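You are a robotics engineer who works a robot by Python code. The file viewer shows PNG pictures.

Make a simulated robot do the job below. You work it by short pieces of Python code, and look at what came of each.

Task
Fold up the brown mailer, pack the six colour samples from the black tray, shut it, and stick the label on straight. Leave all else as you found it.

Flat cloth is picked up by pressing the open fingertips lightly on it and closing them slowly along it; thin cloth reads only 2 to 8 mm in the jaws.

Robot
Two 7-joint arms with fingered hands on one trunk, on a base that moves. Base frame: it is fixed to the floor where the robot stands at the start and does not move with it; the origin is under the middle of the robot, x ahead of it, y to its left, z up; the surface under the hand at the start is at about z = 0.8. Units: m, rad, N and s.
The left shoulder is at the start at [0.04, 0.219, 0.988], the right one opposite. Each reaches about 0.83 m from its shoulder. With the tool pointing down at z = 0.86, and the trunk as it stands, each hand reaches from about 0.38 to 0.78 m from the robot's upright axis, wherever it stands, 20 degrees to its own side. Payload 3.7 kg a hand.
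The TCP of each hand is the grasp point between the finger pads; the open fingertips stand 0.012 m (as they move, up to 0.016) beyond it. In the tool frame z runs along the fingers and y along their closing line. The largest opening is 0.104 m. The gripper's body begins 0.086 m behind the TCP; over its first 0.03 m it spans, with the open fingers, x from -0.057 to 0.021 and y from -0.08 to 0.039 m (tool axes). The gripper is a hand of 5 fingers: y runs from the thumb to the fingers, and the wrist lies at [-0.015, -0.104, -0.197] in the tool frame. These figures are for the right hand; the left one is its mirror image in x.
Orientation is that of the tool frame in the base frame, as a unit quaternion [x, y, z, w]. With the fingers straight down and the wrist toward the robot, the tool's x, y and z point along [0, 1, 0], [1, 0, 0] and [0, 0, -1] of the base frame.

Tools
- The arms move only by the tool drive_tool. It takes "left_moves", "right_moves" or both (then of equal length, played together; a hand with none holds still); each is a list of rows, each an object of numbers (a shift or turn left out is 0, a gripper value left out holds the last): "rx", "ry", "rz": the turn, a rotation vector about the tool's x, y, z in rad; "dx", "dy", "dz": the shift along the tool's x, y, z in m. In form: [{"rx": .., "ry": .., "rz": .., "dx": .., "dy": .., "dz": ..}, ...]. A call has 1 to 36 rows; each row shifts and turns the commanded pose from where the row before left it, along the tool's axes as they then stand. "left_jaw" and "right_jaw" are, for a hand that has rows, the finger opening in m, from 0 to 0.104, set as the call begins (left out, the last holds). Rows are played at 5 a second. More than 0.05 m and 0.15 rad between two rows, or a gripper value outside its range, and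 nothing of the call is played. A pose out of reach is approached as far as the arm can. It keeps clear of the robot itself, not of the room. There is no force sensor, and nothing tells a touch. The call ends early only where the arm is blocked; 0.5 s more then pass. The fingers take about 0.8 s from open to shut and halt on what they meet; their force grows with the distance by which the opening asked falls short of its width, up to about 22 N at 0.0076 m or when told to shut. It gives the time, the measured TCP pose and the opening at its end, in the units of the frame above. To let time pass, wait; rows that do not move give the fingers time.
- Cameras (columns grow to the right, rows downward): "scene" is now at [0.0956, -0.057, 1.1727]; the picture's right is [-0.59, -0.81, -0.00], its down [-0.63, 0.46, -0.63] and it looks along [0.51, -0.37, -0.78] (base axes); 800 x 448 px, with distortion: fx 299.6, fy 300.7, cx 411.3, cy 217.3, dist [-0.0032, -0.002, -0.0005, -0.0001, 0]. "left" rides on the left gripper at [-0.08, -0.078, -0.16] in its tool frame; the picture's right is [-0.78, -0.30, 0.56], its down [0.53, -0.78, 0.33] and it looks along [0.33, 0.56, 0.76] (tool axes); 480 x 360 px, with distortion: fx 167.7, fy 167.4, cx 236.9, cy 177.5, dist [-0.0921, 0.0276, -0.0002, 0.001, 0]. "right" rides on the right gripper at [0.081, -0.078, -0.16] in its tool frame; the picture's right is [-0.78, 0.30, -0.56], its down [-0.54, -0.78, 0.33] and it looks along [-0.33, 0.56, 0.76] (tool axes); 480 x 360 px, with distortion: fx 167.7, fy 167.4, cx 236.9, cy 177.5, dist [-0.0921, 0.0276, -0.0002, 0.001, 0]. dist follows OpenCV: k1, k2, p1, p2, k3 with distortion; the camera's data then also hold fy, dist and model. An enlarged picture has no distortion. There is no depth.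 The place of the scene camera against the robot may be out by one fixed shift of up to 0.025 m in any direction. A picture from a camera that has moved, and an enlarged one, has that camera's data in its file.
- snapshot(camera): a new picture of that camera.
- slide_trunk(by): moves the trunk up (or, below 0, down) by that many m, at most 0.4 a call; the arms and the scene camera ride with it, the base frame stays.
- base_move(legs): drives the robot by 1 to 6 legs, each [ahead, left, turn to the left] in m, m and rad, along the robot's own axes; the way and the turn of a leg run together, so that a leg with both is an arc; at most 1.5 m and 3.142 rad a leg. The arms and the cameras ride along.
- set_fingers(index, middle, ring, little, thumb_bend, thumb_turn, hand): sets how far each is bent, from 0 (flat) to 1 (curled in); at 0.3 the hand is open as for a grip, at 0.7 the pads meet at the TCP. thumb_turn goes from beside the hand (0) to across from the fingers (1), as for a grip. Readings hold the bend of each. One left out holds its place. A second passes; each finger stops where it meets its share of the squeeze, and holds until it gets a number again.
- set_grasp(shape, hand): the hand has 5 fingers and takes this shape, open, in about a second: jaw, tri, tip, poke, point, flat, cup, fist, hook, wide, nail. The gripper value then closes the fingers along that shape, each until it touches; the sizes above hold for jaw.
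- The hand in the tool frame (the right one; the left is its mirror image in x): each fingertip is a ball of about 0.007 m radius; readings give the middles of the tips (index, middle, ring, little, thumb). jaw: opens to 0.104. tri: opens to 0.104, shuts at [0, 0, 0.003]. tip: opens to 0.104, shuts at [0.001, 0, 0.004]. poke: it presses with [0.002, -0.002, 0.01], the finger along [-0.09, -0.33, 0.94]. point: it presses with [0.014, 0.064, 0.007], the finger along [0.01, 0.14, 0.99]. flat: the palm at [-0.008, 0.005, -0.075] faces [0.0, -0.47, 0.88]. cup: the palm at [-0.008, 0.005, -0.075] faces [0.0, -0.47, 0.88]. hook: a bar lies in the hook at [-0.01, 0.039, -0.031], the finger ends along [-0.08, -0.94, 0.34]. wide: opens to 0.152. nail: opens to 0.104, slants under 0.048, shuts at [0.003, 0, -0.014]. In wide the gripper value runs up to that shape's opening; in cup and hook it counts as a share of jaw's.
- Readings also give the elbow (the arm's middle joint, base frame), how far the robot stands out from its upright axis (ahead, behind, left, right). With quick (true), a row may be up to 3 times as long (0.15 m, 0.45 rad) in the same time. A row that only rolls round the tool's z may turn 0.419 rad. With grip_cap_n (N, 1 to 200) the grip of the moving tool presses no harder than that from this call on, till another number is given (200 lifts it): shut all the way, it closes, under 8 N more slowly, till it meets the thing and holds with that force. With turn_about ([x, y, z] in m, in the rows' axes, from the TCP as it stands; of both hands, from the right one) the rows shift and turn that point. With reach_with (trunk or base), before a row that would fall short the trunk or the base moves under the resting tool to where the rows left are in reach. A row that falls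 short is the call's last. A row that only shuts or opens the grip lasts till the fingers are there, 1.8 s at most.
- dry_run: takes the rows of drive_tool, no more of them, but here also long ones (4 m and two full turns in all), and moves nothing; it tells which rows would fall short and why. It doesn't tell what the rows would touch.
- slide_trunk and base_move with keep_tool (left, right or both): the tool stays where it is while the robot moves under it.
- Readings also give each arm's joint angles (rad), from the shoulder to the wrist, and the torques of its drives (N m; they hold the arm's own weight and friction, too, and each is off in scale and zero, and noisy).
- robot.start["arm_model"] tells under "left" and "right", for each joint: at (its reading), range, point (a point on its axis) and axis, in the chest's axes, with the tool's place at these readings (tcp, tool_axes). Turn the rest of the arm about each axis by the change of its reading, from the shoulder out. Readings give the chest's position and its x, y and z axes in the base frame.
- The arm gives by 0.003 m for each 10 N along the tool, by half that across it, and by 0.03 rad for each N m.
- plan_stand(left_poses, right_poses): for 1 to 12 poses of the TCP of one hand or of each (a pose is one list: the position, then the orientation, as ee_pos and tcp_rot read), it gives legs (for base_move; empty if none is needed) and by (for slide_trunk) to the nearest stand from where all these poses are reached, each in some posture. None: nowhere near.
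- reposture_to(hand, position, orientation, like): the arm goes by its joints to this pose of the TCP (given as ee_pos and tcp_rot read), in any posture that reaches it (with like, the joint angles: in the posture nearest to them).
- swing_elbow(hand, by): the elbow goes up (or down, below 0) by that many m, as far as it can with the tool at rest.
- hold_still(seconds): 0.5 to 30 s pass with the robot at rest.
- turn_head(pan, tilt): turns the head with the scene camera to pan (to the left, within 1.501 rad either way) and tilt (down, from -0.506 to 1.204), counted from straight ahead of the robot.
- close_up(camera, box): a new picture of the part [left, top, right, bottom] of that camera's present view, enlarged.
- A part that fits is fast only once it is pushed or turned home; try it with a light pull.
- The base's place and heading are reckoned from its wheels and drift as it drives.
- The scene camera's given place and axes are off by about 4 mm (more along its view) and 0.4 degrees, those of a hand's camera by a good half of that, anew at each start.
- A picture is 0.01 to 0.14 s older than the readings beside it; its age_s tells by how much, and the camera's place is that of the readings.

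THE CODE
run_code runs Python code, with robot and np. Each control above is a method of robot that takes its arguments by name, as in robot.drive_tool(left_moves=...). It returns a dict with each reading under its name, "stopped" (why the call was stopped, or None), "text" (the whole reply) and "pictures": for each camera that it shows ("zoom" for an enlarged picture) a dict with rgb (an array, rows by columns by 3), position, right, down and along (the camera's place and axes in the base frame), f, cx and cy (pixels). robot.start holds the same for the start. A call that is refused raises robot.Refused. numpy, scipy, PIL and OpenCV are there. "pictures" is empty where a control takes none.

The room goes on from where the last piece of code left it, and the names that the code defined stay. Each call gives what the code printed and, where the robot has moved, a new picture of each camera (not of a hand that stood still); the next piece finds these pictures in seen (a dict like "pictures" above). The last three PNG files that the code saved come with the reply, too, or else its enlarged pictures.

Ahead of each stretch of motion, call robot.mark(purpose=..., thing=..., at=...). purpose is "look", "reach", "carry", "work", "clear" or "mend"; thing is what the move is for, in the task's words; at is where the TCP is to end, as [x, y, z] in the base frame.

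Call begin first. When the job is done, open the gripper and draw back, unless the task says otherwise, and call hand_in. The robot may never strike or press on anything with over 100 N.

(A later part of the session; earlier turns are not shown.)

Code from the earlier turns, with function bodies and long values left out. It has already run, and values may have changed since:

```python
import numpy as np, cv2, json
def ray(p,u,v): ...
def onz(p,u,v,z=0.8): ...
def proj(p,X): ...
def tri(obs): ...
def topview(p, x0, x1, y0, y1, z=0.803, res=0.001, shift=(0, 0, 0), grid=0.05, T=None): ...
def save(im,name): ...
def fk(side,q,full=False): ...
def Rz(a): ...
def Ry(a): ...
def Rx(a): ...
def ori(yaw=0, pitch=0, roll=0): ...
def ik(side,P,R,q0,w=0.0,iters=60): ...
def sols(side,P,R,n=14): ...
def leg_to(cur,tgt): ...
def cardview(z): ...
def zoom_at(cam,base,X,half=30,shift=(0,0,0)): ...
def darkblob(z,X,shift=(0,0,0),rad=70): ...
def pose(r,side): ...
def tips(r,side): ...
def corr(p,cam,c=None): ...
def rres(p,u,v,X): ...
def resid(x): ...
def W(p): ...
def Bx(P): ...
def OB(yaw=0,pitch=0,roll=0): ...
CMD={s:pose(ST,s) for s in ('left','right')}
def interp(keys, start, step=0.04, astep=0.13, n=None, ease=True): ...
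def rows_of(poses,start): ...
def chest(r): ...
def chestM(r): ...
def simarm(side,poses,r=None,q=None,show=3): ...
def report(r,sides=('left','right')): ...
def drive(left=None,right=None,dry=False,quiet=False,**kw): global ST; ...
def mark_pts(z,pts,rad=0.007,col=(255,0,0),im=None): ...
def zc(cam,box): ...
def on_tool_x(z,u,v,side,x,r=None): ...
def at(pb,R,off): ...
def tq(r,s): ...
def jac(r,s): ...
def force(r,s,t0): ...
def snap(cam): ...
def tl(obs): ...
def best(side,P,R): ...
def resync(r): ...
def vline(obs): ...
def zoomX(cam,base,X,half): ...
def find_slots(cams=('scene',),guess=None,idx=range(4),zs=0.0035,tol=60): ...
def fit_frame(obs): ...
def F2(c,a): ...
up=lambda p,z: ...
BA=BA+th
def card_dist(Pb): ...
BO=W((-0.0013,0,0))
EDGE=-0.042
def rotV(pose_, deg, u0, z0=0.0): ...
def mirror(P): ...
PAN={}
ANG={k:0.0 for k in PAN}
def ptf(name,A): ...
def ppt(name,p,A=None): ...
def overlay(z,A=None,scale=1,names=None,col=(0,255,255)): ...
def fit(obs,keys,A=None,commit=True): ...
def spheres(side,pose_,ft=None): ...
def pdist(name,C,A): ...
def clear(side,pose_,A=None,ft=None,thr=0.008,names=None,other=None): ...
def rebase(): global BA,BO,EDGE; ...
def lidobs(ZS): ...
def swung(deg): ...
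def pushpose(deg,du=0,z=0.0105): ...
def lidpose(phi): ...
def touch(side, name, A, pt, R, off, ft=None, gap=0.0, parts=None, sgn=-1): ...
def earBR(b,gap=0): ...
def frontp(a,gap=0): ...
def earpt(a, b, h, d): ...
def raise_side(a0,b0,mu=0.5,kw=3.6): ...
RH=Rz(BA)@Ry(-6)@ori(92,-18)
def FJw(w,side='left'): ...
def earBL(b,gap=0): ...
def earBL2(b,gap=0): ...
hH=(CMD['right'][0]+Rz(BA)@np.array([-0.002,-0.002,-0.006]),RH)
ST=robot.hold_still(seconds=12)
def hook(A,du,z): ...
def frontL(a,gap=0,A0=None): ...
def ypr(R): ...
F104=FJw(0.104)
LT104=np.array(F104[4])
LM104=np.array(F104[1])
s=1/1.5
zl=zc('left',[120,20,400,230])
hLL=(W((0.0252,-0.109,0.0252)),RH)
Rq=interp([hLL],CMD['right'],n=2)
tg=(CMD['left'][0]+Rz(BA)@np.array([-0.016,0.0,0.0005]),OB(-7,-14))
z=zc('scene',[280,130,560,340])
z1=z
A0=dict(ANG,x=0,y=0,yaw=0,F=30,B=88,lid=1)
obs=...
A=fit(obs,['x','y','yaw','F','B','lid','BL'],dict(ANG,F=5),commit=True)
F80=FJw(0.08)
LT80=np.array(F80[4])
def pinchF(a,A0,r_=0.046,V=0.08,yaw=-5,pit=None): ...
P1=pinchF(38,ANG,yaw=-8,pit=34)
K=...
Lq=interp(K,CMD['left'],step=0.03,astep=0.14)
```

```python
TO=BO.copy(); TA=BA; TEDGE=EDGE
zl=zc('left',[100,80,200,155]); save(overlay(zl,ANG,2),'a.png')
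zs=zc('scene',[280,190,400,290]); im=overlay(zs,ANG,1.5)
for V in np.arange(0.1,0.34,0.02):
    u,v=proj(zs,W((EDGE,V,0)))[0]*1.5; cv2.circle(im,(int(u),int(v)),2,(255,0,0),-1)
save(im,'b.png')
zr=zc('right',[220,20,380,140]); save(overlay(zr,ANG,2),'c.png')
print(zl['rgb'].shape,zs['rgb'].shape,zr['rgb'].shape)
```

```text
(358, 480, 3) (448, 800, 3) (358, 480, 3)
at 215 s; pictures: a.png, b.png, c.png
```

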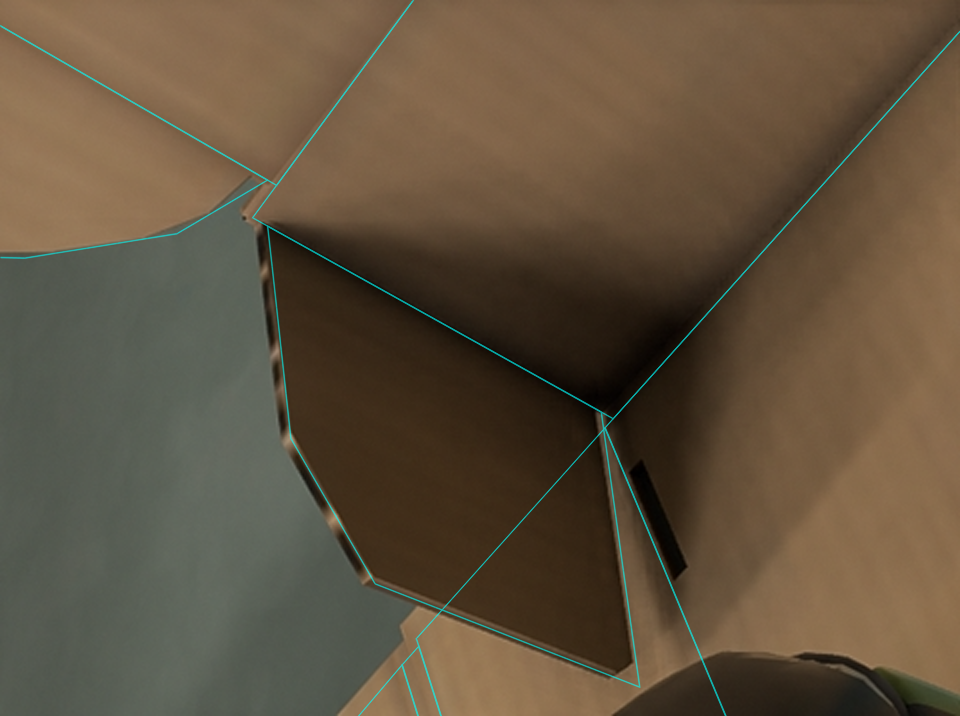

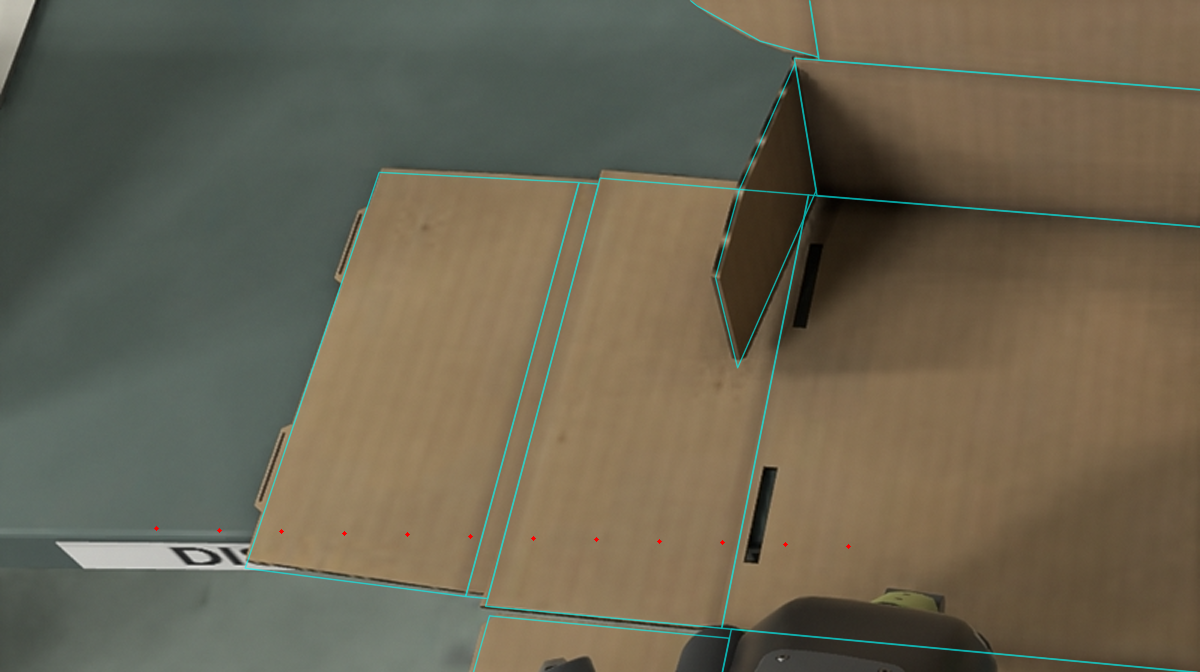

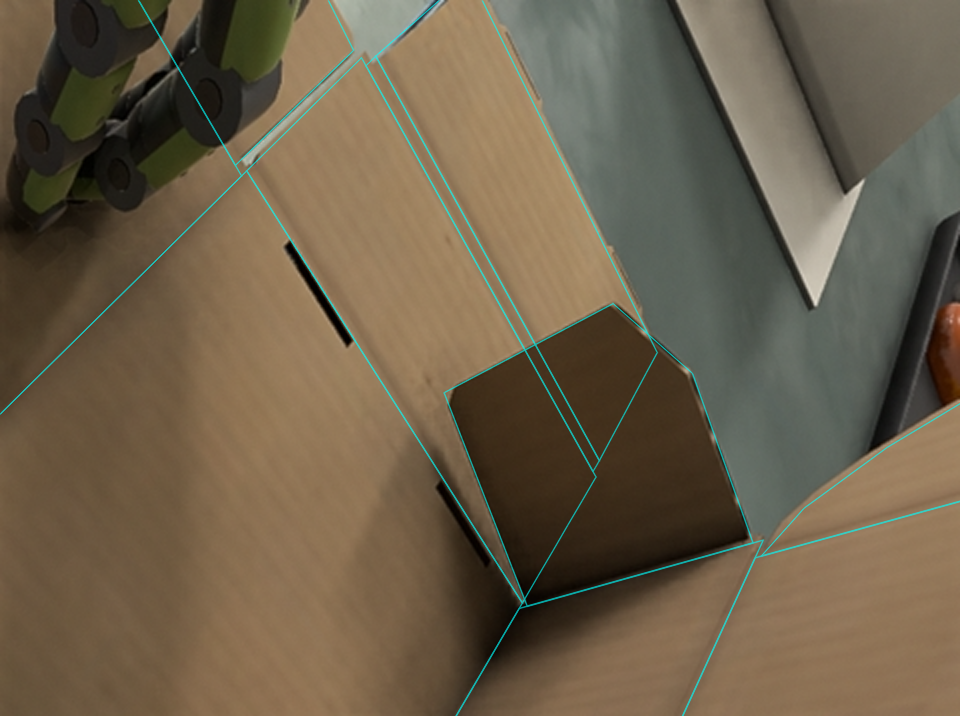

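```python
BO_old,BA_old=BO.copy(),BA
rebase()
def clear(side,pose_,A=None,ft=None,thr=0.008,names=None,other=None):
    A=A or ANG; C,r_,nm=spheres(side,pose_,ft); out={}
    for n in (names or PAN):
        d=pdist(n,C,A)-r_; i=d.argmin()
        if d[i]<thr: out[n]=(nm[i],round(d[i]*1000))
    Ct=(W(C)-TO)@Rz(TA)
    d=np.hypot(np.maximum(Ct[:,2],0),np.maximum(TEDGE-Ct[:,0],0))-r_; i=d.argmin()
    if d[i]<thr+0.01: out['table']=(nm[i],round(d[i]*1000))
    if other is not None:
        C2,r2,n2=other; D=np.linalg.norm(C[:,None]-C2[None],axis=2)-r_[:,None]-r2[None]; i,j=np.unravel_index(D.argmin(),D.shape)
        if D[i,j]<0.03: out['hand']=(nm[i],n2[j],round(D[i,j]*1000))
    return out
report(ST)
K=[at((-0.062,0.040,0.026),OB(-16,0),LM104),at((-0.142,0.066,0.005),OB(-22,11),LT104),at((-0.1285,0.066,0.020),OB(-22,4),LT104),at((-0.116,0.066,0.040),OB(-20,-9),LT104),at((-0.100,0.066,0.057),OB(-18,-22),LT104),at((-0.098,0.066,0.054),OB(-18,-24.5),LT104)]
Lq=interp(K,CMD['left'],step=0.025,astep=0.12)
oth=spheres('right',pose(ST,'right'))
for p in Lq:
    print('mid',Bx(p[0]+p[1]@LM104).round(4),'th',Bx(p[0]+p[1]@LT104).round(3),ypr(p[1]),clear('left',p,dict(ANG,F=15),F104,names=['F','base','BL','lid','B'],other=oth))
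simarm('left',Lq); drive(Lq,None,dry=True)
```

```text
frame [ 0.2139 -0.2431  0.8   ] -12.20637515288318 edge -0.04184118700367395
left tcp [-0.1619  0.0545  0.0275] meas-cmd mm [-0.6 -0.2 -0.7] rot [-0.007 -0.007 -0.001] w 0.0928 elbow [-0.319  0.325  0.131] q [ 0.18  0.46 -1.08  2.41  0.03 -1.84  1.01]
   tips [[-0.1074, 0.0453, 0.0118], [-0.1142, 0.0633, 0.0109], [-0.103, 0.0788, 0.0128], [-0.0993, 0.0944, 0.0323], [-0.2195, 0.0576, 0.0398]]
right tcp [ 0.0285 -0.1091  0.0283] meas-cmd mm [1.9 3.8 3.1] rot [0.012 0.003 0.008] w 0.0062 elbow [-0.122 -0.405  0.231] q [ 0.78  0.65 -1.09  1.85  1.08 -1.33 -0.61]
   tips [[0.0205, -0.0907, 0.0141], [0.0362, -0.0599, 0.011], [0.05, -0.0492, 0.0122], [0.0633, -0.1069, 0.0554], [0.0254, -0.1043, 0.0297]]
mid [-0.0964  0.0586  0.0127] th [-0.213  0.059  0.038] [ -5.4 -11.5  -0.2] {'F': ('tip0', -2)}
mid [-0.0811  0.0506  0.0183] th [-0.199  0.06   0.034] [-10.   -6.6  -0.4] {'F': ('tip0', 7)}
mid [-0.0665  0.0426  0.0241] th [-0.184  0.062  0.029] [-14.5  -1.6  -0.2] {}
mid [-0.0498  0.0371  0.026 ] th [-0.166  0.064  0.019] [-18.2   4.   -0.1] {'F': ('tip4', 7)}
mid [-0.0324  0.033   0.026 ] th [-0.146  0.066  0.007] [-21.4   9.9  -0.1] {'F': ('th', 1)}
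mid [-0.0174  0.0318  0.0265] th [-0.131  0.066  0.017] [-22.    5.5   0. ] {'F': ('tip4', -8)}
mid [-0.009   0.0334  0.0238] th [-0.124  0.066  0.028] [-21.2  -1.2  -0.1] {'F': ('tip4', 4), 'table': ('tip1', 17)}
mid [-0.003   0.0358  0.0203] th [-0.117  0.066  0.038] [-20.2  -7.8  -0. ] {'table': ('tip1', 13)}
mid [0.0024 0.0388 0.0158] th [-0.11   0.066  0.047] [-19.2 -14.5  -0.1] {'base': ('tip1', 6), 'table': ('tip1', 9)}
mid [0.0072 0.0421 0.0114] th [-0.101  0.066  0.056] [-18.1 -21.1  -0. ] {'base': ('tip1', 1), 'table': ('tip1', 4)}
mid [0.0077 0.0432 0.0031] th [-0.098  0.066  0.054] [-18.  -24.5   0. ] {'base': ('tip1', -7), 'table': ('tip1', -4)}
left 0 err 0.0001 marg 0.11 elbow [-0.316  0.327  0.131] card 0.318 [ 0.19  0.47 -1.1   2.4   0.01 -1.8   0.99]
left 3 err 0.0000 marg 0.15 elbow [-0.316  0.365  0.152] card 0.320 [ 0.22  0.61 -1.17  2.37 -0.11 -1.4   0.9 ]
left 6 err 0.0000 marg 0.26 elbow [-0.268  0.358  0.162] card 0.285 [ 0.39  0.56 -1.11  2.25  0.17 -1.42  0.81]
left 9 err 0.0000 marg 0.28 elbow [-0.205  0.315  0.17 ] card 0.250 [ 0.58  0.39 -1.02  2.01  0.55 -1.72  0.74]
left 10 err 0.0000 marg 0.26 elbow [-0.199  0.308  0.171] card 0.248 [ 0.6   0.37 -1.01  1.95  0.59 -1.75  0.72]
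every row is in reach
left fingertips at the last pose, as now bent (base frame): [[0.22, -0.216, 0.805], [0.229, -0.202, 0.803], [0.239, -0.188, 0.806], [0.252, -0.178, 0.825], [0.132, -0.158, 0.854]]
at 217 s; pictures: scene
```

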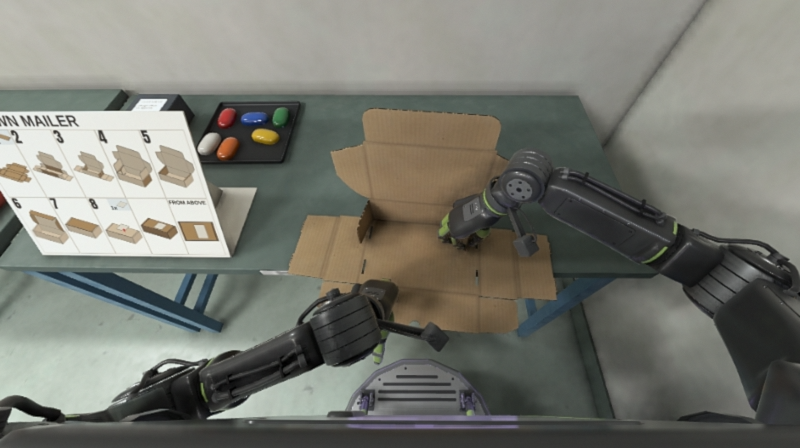

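```python
K=[at((-0.062,0.040,0.026),OB(-16,0),LM104),at((-0.163,0.066,0.001),OB(-23,12),LT104),at((-0.140,0.066,-0.003),OB(-24,13),LT104),at((-0.1285,0.066,0.020),OB(-22,4),LT104),at((-0.116,0.066,0.040),OB(-20,-9),LT104),at((-0.100,0.066,0.057),OB(-18,-22),LT104),at((-0.098,0.066,0.054),OB(-18,-24.5),LT104)]
Lq=interp(K,CMD['left'],step=0.025,astep=0.12)
Rq=interp([hH],CMD['right'],n=3)
t=robot.dry_run(left_moves=rows_of(Lq,CMD['left']))['text']; print(t[:200])
if t.startswith('every'):
    robot.mark(purpose='work',thing='front wall of the brown mailer: fold it up',at=Lq[-1][0].tolist())
    r=drive(Lq,Rq)
    z=zc('scene',[280,130,560,340]); z1=z; save(overlay(z,dict(ANG,F=80,B=88),1.5),'a.png')
```

```text
every row is in reach
left fingertips at the last pose, as now bent (base frame): [[0.219, -0.216, 0.804], [0.229, -0.202, 0.803], [0.239, -0.188, 0.805], [0.252, -0.179, 0.825], [0.132, -0.158, 0.854
t 221.8
left tcp [-0.0444  0.0487  0.0362] meas-cmd mm [ 0.8 -0.2  5. ] rot [-0.009 -0.018 -0.004] w 0.0944 elbow [-0.196  0.308  0.173] q [ 0.61  0.38 -1.01  1.97  0.59 -1.74  0.73]
   tips [[0.0025, 0.0267, 0.0114], [0.0068, 0.0418, 0.0093], [0.0157, 0.0579, 0.0119], [0.0264, 0.0709, 0.0308], [-0.0961, 0.0662, 0.0586]]
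right tcp [ 0.029  -0.1142  0.027 ] meas-cmd mm [ 4.  4. 10.] rot [ 0.026 -0.016  0.   ] w 0.0059 elbow [-0.127 -0.409  0.233] q [ 0.76  0.67 -1.09  1.86  1.07 -1.3  -0.62]
   tips [[0.0223, -0.0922, 0.012], [0.0388, -0.0658, 0.0114], [0.0513, -0.0543, 0.0122], [0.0597, -0.1141, 0.058], [0.024, -0.1082, 0.0262]]
at 222 s; pictures: scene, right, left, a.png
```

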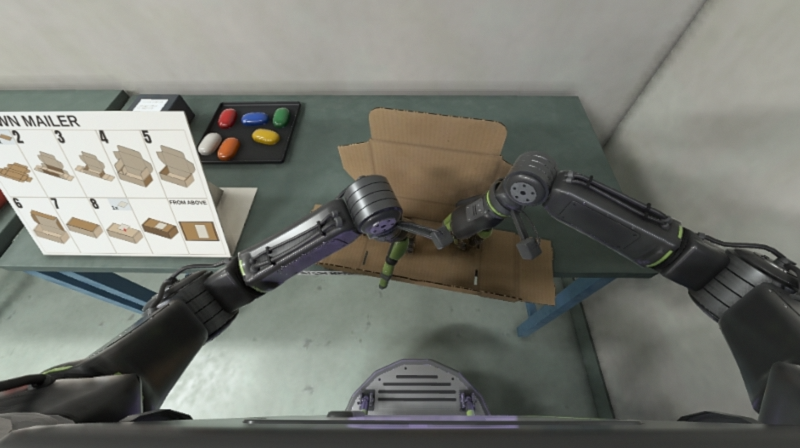

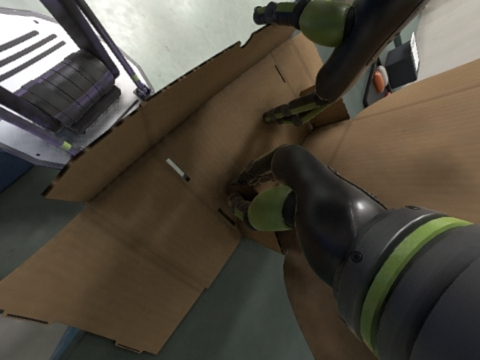

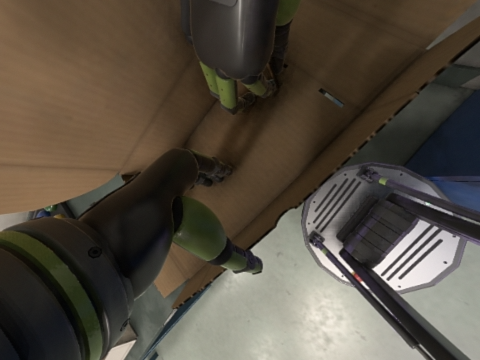

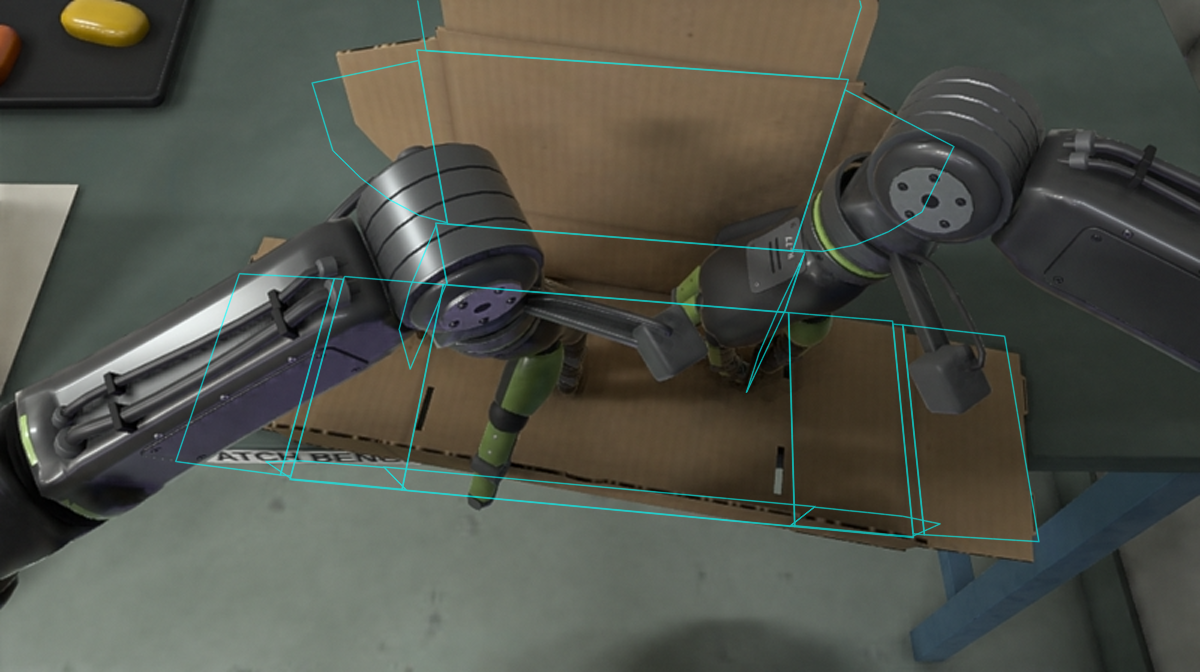

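```python
obs=[(z1,1033*s,561*s,'IR',(-0.074,-0.278)),(z1,264*s,237*s,'IL',(0.074,0.278)),(z1,336*s,52*s,'DL',(0.277,0.179)),(z1,438*s,27*s,'lid',(0.3065,0.115)),(z1,868*s,84*s,'lid',(0.3065,-0.115)),(z1,1020*s,353*s,'IR',(0.074,-0.278))]
zr=corr(r['pictures']['right'],'right') if 'right' in r['pictures'] else snap('right')
obs+=[(zr,43,195,'FR',(-0.135,-0.198))]
A=fit(obs,['x','y','yaw','F','B','lid'],dict(ANG,F=70),commit=True)
save(overlay(z1,A,1.5),'a.png'); save(overlay(zr,A,2),'b.png')
print(force(r,'left',np.array(r['left_joint torques'])*0))
```

```text
{'x': 0.0109, 'y': -0.0016, 'yaw': -5.1, 'F': 75.3, 'B': 87.9, 'lid': 1.8} res mm [0.7 1.3 1.2 0.6 1.9 2.  3.2]
[ 3.1 10.3 13.1]
at 224 s; pictures: a.png, b.png
```

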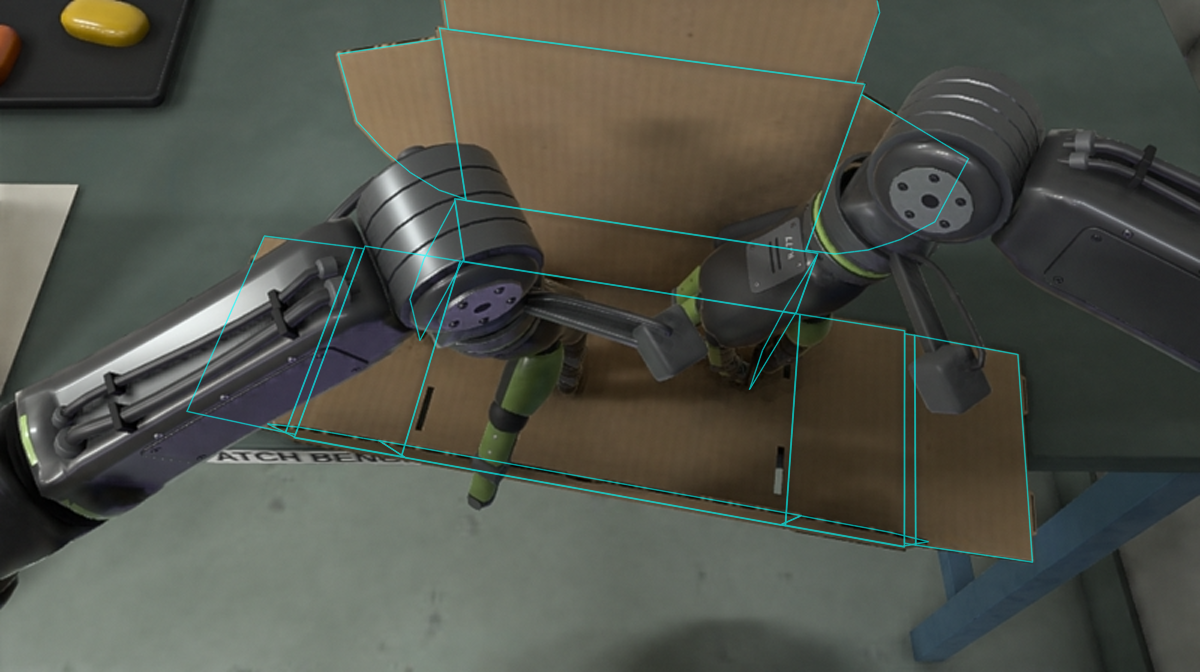

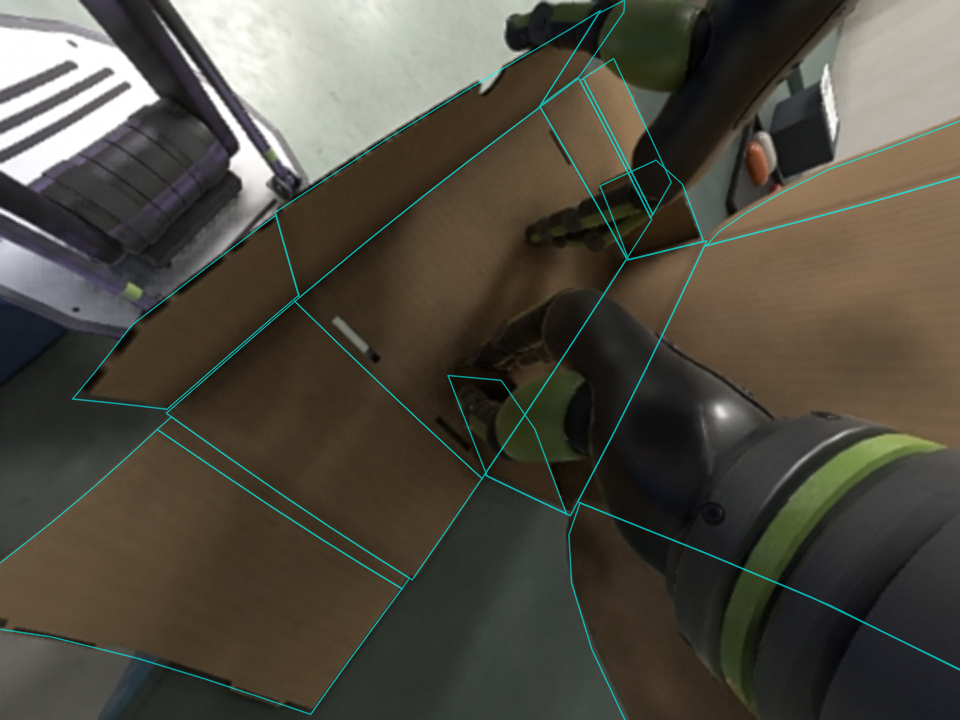

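```python
robot.mark(purpose='work',thing='front wall of the brown mailer: crease it past upright',at=CMD['left'][0].tolist())
r=robot.set_fingers(thumb_bend=0.72,hand='left'); ST=r; print(r['clock']); report(r)
z1=zc('scene',[280,130,560,340]); zr=snap('right'); A=dict(ANG,F=128)
save(overlay(z1,A,1.5),'a.png'); save(overlay(zr,A,2),'b.png')
```

```text
225.0
left tcp [-0.0456  0.047   0.0366] meas-cmd mm [-0.5 -1.9  5.4] rot [-0.011 -0.028 -0.004] w 0.0804 elbow [-0.202  0.312  0.173] q [ 0.6   0.38 -1.01  1.98  0.58 -1.74  0.73]
   tips [[0.0015, 0.025, 0.0123], [0.0074, 0.0408, 0.0107], [0.0146, 0.0561, 0.0129], [0.0252, 0.0692, 0.0319], [-0.0819, 0.054, 0.0483]]
right tcp [ 0.0291 -0.1143  0.0271] meas-cmd mm [ 4.1  3.9 10.1] rot [ 0.026 -0.016  0.   ] w 0.006 elbow [-0.127 -0.409  0.233] q [ 0.76  0.67 -1.09  1.85  1.07 -1.3  -0.62]
   tips [[0.0224, -0.0925, 0.0124], [0.0389, -0.0658, 0.0115], [0.0514, -0.0544, 0.0123], [0.0598, -0.1142, 0.0581], [0.0241, -0.1083, 0.0263]]
at 225 s; pictures: scene, left, a.png, b.png
```

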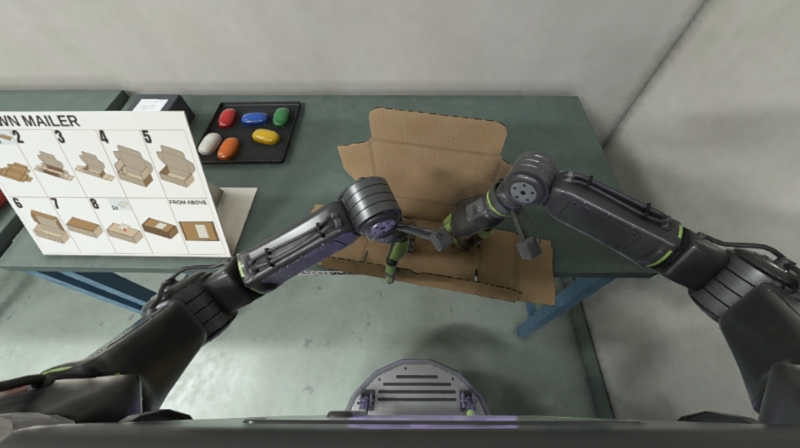

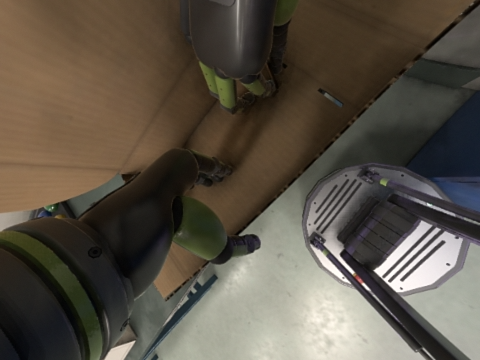

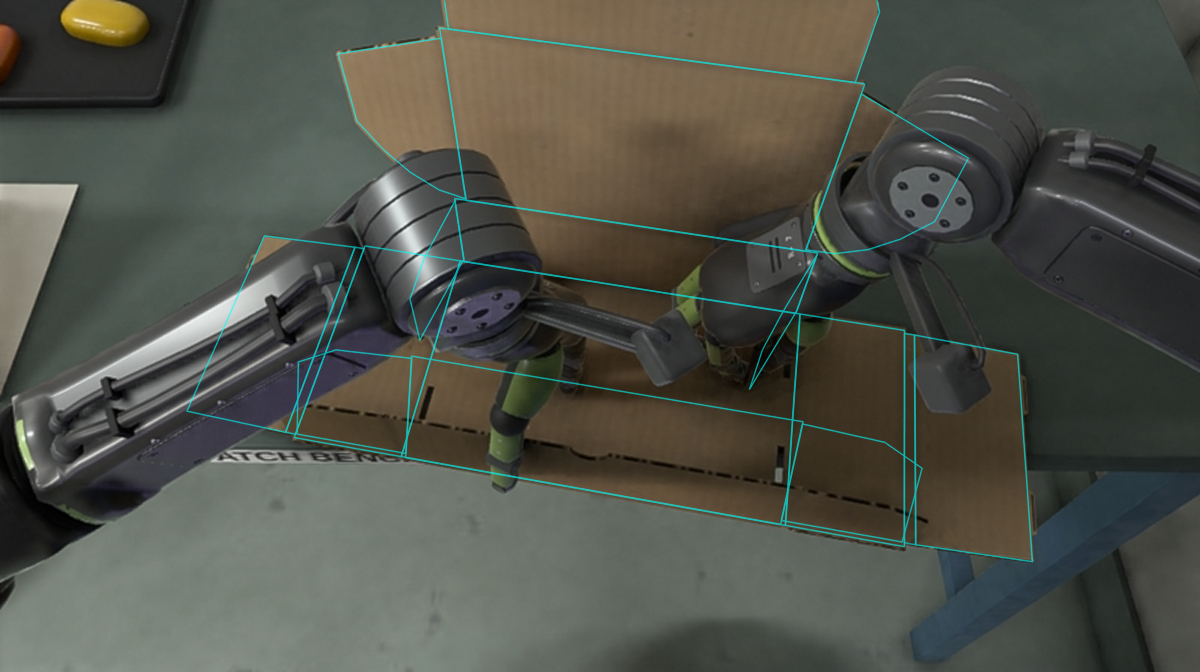

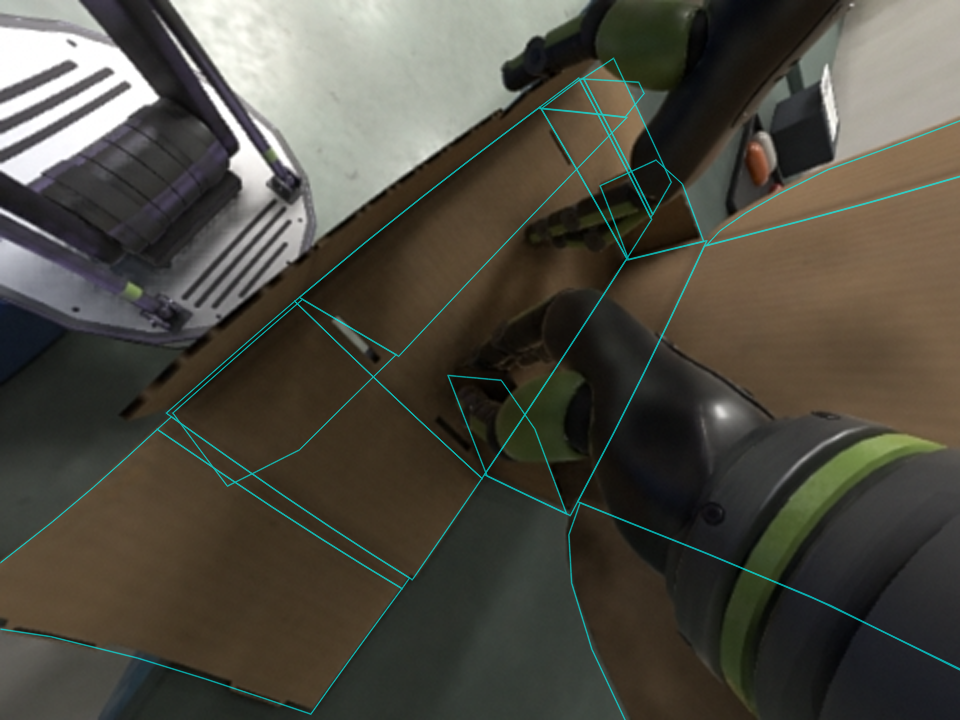

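```python
r=robot.hold_still(seconds=0.5); ST=r; print(r['clock']); report(r,('left',)); print(r['text'][:1500])
zr=zc('right',[220,0,380,120]); save(overlay(zr,dict(ANG,F=90),2),'b.png')
zl=zc('left',[160,170,320,290]); save(overlay(zl,dict(ANG,F=90),2),'a.png')
```

```text
225.5
left tcp [-0.0456  0.047   0.0365] meas-cmd mm [-0.5 -1.9  5.3] rot [-0.013 -0.029 -0.006] w 0.0801 elbow [-0.202  0.312  0.173] q [ 0.6   0.38 -1.01  1.98  0.58 -1.74  0.73]
   tips [[0.0014, 0.0248, 0.0123], [0.0074, 0.0407, 0.0107], [0.0147, 0.0559, 0.0129], [0.0252, 0.0691, 0.0318], [-0.0819, 0.0541, 0.0481]]
clock: 225.5
left_ee_pos: [0.1792, -0.1875, 0.8365]
left_tcp_rot: [0.852, 0.486, -0.099, -0.17]
left_gripper_width: 0.0801
left_shape: fingers
left_bend: [0.31, 0.31, 0.3, 0.3, 0.55, 0.96]
left_fingertips: [[-0.0061, 0.057, 0.0024], [0.0108, 0.0582, 0.0036], [0.0276, 0.0593, 0.0007], [0.0433, 0.0574, -0.0191], [-0.0047, -0.0383, 0.0034]]
left_joint angles: [0.6, 0.382, -1.012, 1.981, 0.579, -1.735, 0.728]
left_joint torques: [7.82, 3.37, 2.58, 0.28, -1.01, 0.66, 0.11]
left_elbow: [0.0823, 0.1044, 0.9731]
right_ee_pos: [0.2182, -0.3609, 0.8271]
right_tcp_rot: [0.058, 0.986, -0.149, 0.054]
right_gripper_width: 0.006
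right_shape: fingers
right_bend: [0.53, 0.37, 0.3, 0.8, 0.79, 1.0]
right_fingertips: [[0.006, 0.0255, 0.007], [-0.0132, 0.05, 0.003], [-0.0269, 0.0598, 0.001], [-0.0341, -0.0111, -0.0248], [0.0044, 0.0063, -0.0016]]
right_joint angles: [0.757, 0.672, -1.086, 1.854, 1.066, -1.295, -0.625]
right_joint torques: [4.75, 3.41, -2.17, 0.4, 0.61, -1.18, 0.22]
right_elbow: [0.0031, -0.6158, 1.0331]
trunk travel left (down, up): [-0.451, 0.02]
robot x, y, heading: [-0.1706, -0.1866, -0.117]
stands out: [0.464, 0.307, 0.393, 0.477]
chest position: [-0.1724, -0.1898, 1.2143]
chest axes: [[0.9928, -0.1202, 0.0012], [0.1202, 0.9928, -0.0001], [-0.0012, 0.0002, 1.0]]
head pan, tilt: [0.0, 0.998]
at 225 s; pictures: scene, b.png, a.png
```

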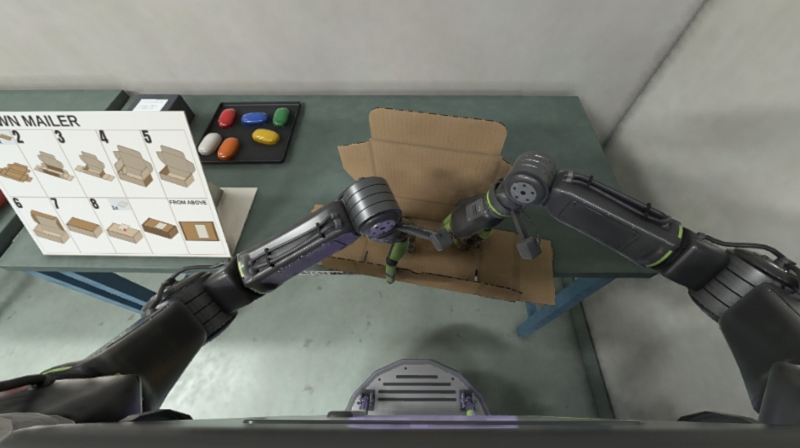

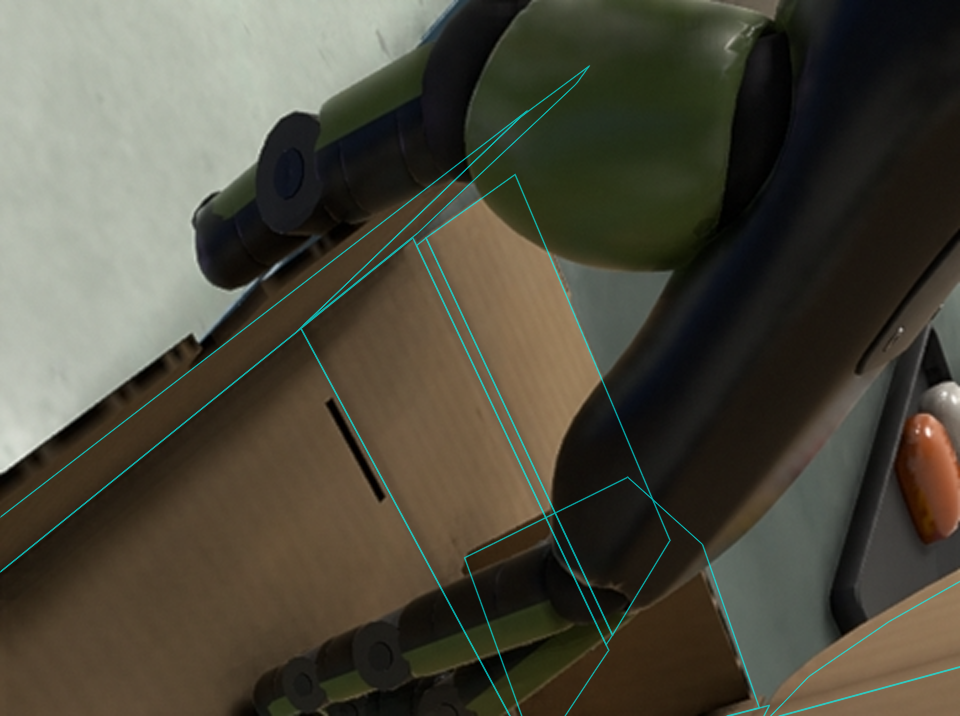

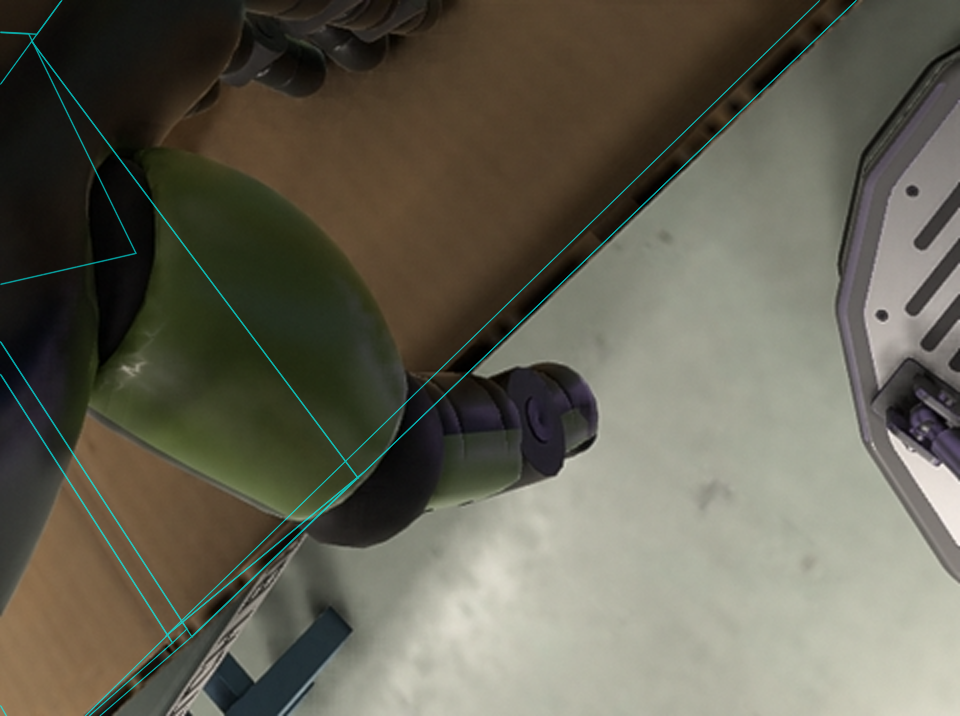

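```python
pm=Bx(CMD['left'][0]+CMD['left'][1]@LM104); print(pm)
tg=at(pm+np.array([0.003,0,0.0]),OB(-18,-35),LM104)
Lq=interp([tg],CMD['left'],n=4)
ft=[*F104[:4],[0,-0.02,0.003]]
print(clear('left',tg,dict(ANG,F=110),ft,names=['F','BL','lid','B','DL'],other=spheres('right',pose(ST,'right')))); simarm('left',Lq)
robot.mark(purpose='work',thing='front wall of the brown mailer: crease it past upright',at=tg[0].tolist())
r=drive(Lq,None); print(r['left_bend'])
z1=zc('scene',[280,130,560,340]); zr=snap('right'); A=dict(ANG,F=124)
save(overlay(z1,A,1.5),'a.png'); save(overlay(zr,A,2),'b.png')
```

```text
[0.0077 0.0432 0.0031]
{'F': ('tip4', -2), 'table': ('tip1', -4)}
left 0 err 0.0000 marg 0.24 elbow [-0.194  0.304  0.174] card 0.248 [ 0.62  0.35 -1.01  1.92  0.62 -1.76  0.71]
left 3 err 0.0000 marg 0.14 elbow [-0.171  0.282  0.183] card 0.246 [ 0.69  0.27 -0.99  1.76  0.73 -1.86  0.67]
t 226.6
left tcp [-0.0361  0.0461  0.0441] meas-cmd mm [ 0.3 -0.9  3.9] rot [-0.014 -0.03  -0.005] w 0.0713 elbow [-0.168  0.29   0.187] q [ 0.7   0.3  -1.01  1.8   0.74 -1.84  0.7 ]
   tips [[0.006, 0.0256, 0.011], [0.0087, 0.0417, 0.0097], [0.0193, 0.0567, 0.011], [0.033, 0.0688, 0.0286], [-0.062, 0.0474, 0.0586]]
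[0.31, 0.33, 0.3, 0.3, 0.5, 0.96]
at 227 s; pictures: scene, left, a.png, b.png
```

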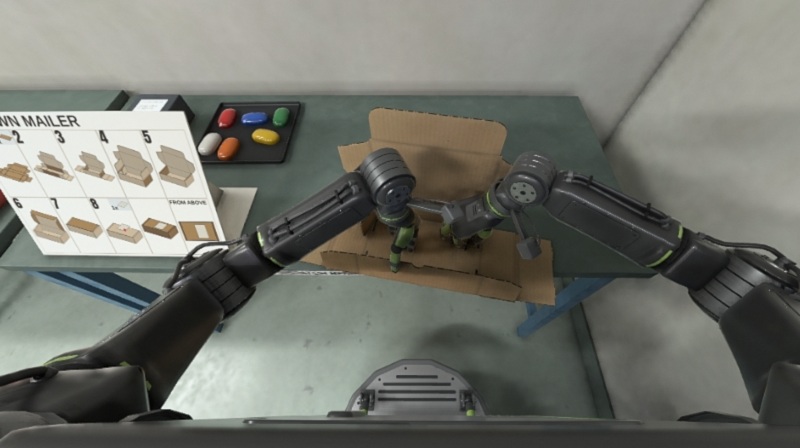

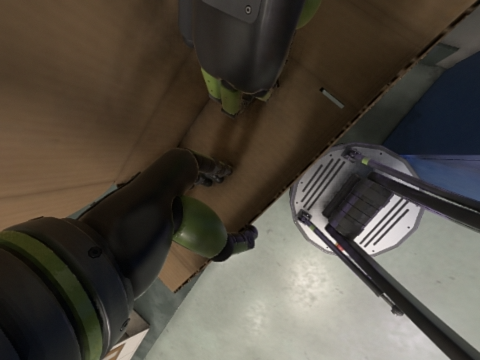

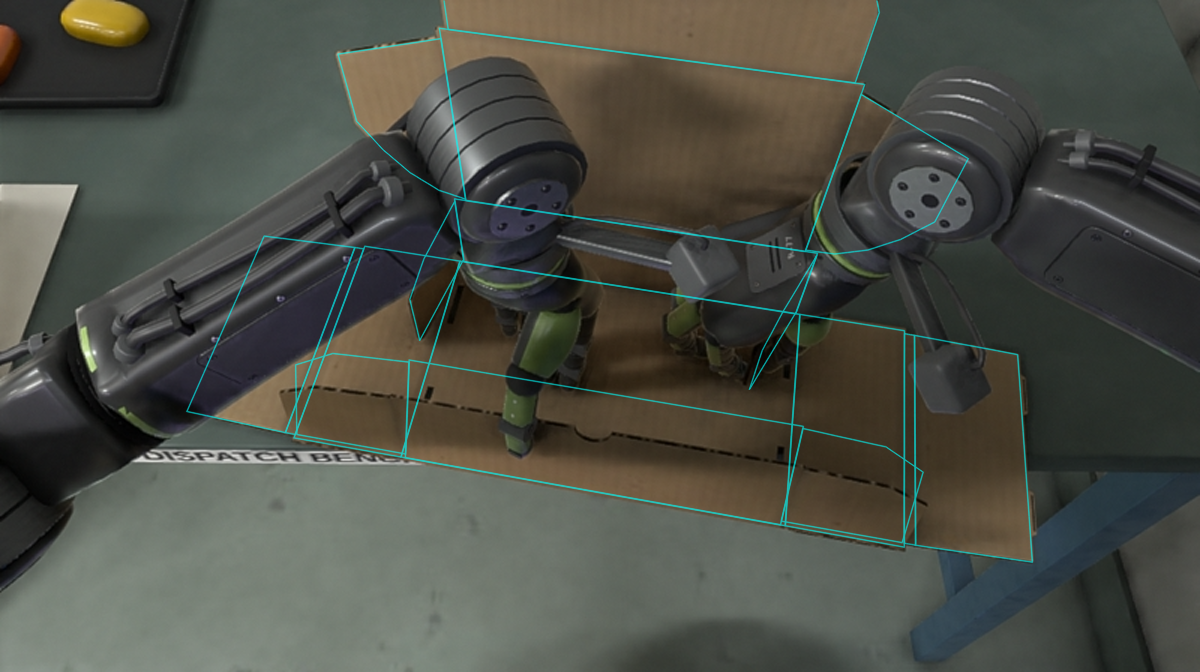

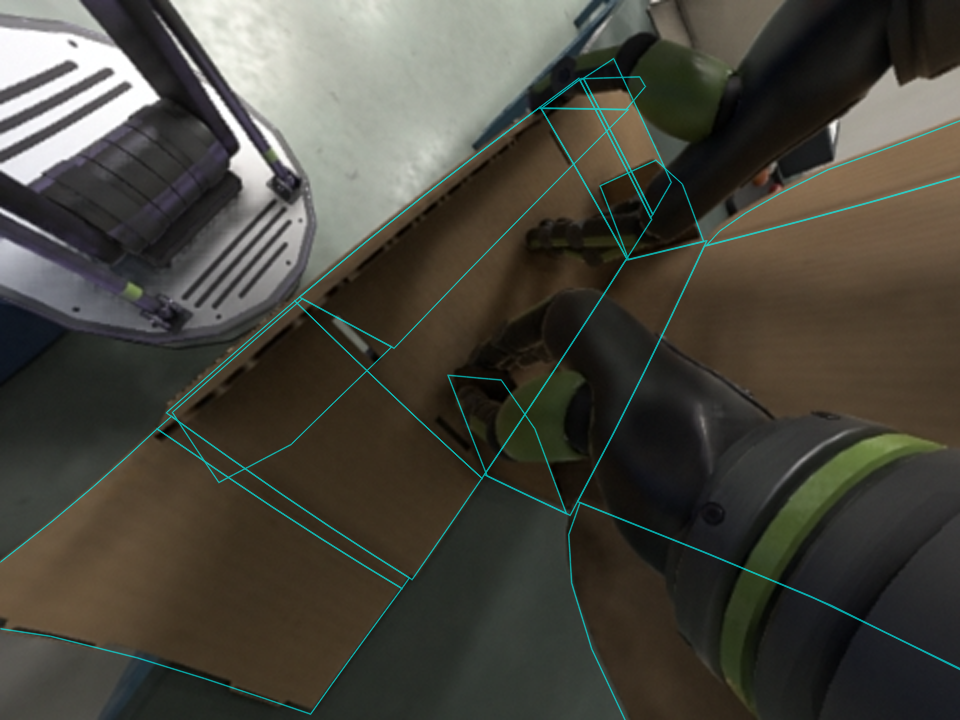

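```python
r=drive([CMD['left']],None,grip_cap_n=200); print(r['left_bend'])
if r['left_bend'][4]<0.66:
    r=robot.set_fingers(thumb_bend=0.74,hand='left'); ST=r; report(r,('left',)); print(r['left_bend'],r['left_fingertips'])
z1=zc('scene',[280,130,560,340]); zr=snap('right'); A=dict(ANG,F=124)
save(overlay(z1,A,1.5),'a.png'); save(overlay(zr,A,2),'b.png')
```

```text
t 227.4
left tcp [-0.0362  0.0464  0.0442] meas-cmd mm [ 0.3 -0.6  4. ] rot [-0.015 -0.031 -0.006] w 0.0658 elbow [-0.168  0.29   0.187] q [ 0.7   0.3  -1.01  1.8   0.74 -1.84  0.7 ]
   tips [[0.0059, 0.0258, 0.0111], [0.0087, 0.042, 0.0098], [0.0192, 0.0569, 0.0111], [0.033, 0.069, 0.0287], [-0.0567, 0.046, 0.0584]]
[0.31, 0.33, 0.3, 0.3, 0.5, 0.96]
left tcp [-0.0361  0.0462  0.0445] meas-cmd mm [ 0.4 -0.8  4.3] rot [-0.012 -0.021 -0.003] w 0.065 elbow [-0.167  0.288  0.19 ] q [ 0.71  0.3  -1.01  1.8   0.74 -1.84  0.7 ]
   tips [[0.0058, 0.0258, 0.0109], [0.0085, 0.042, 0.0096], [0.019, 0.0569, 0.0109], [0.0329, 0.069, 0.0284], [-0.059, 0.046, 0.0542]]
[0.31, 0.33, 0.3, 0.3, 0.6, 0.96] [[-0.0061, 0.057, 0.0024], [0.0101, 0.0556, 0.0048], [0.0276, 0.0593, 0.0007], [0.0433, 0.0574, -0.0191], [-0.0074, -0.0234, 0.004]]
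at 228 s; pictures: scene, left, a.png, b.png
```

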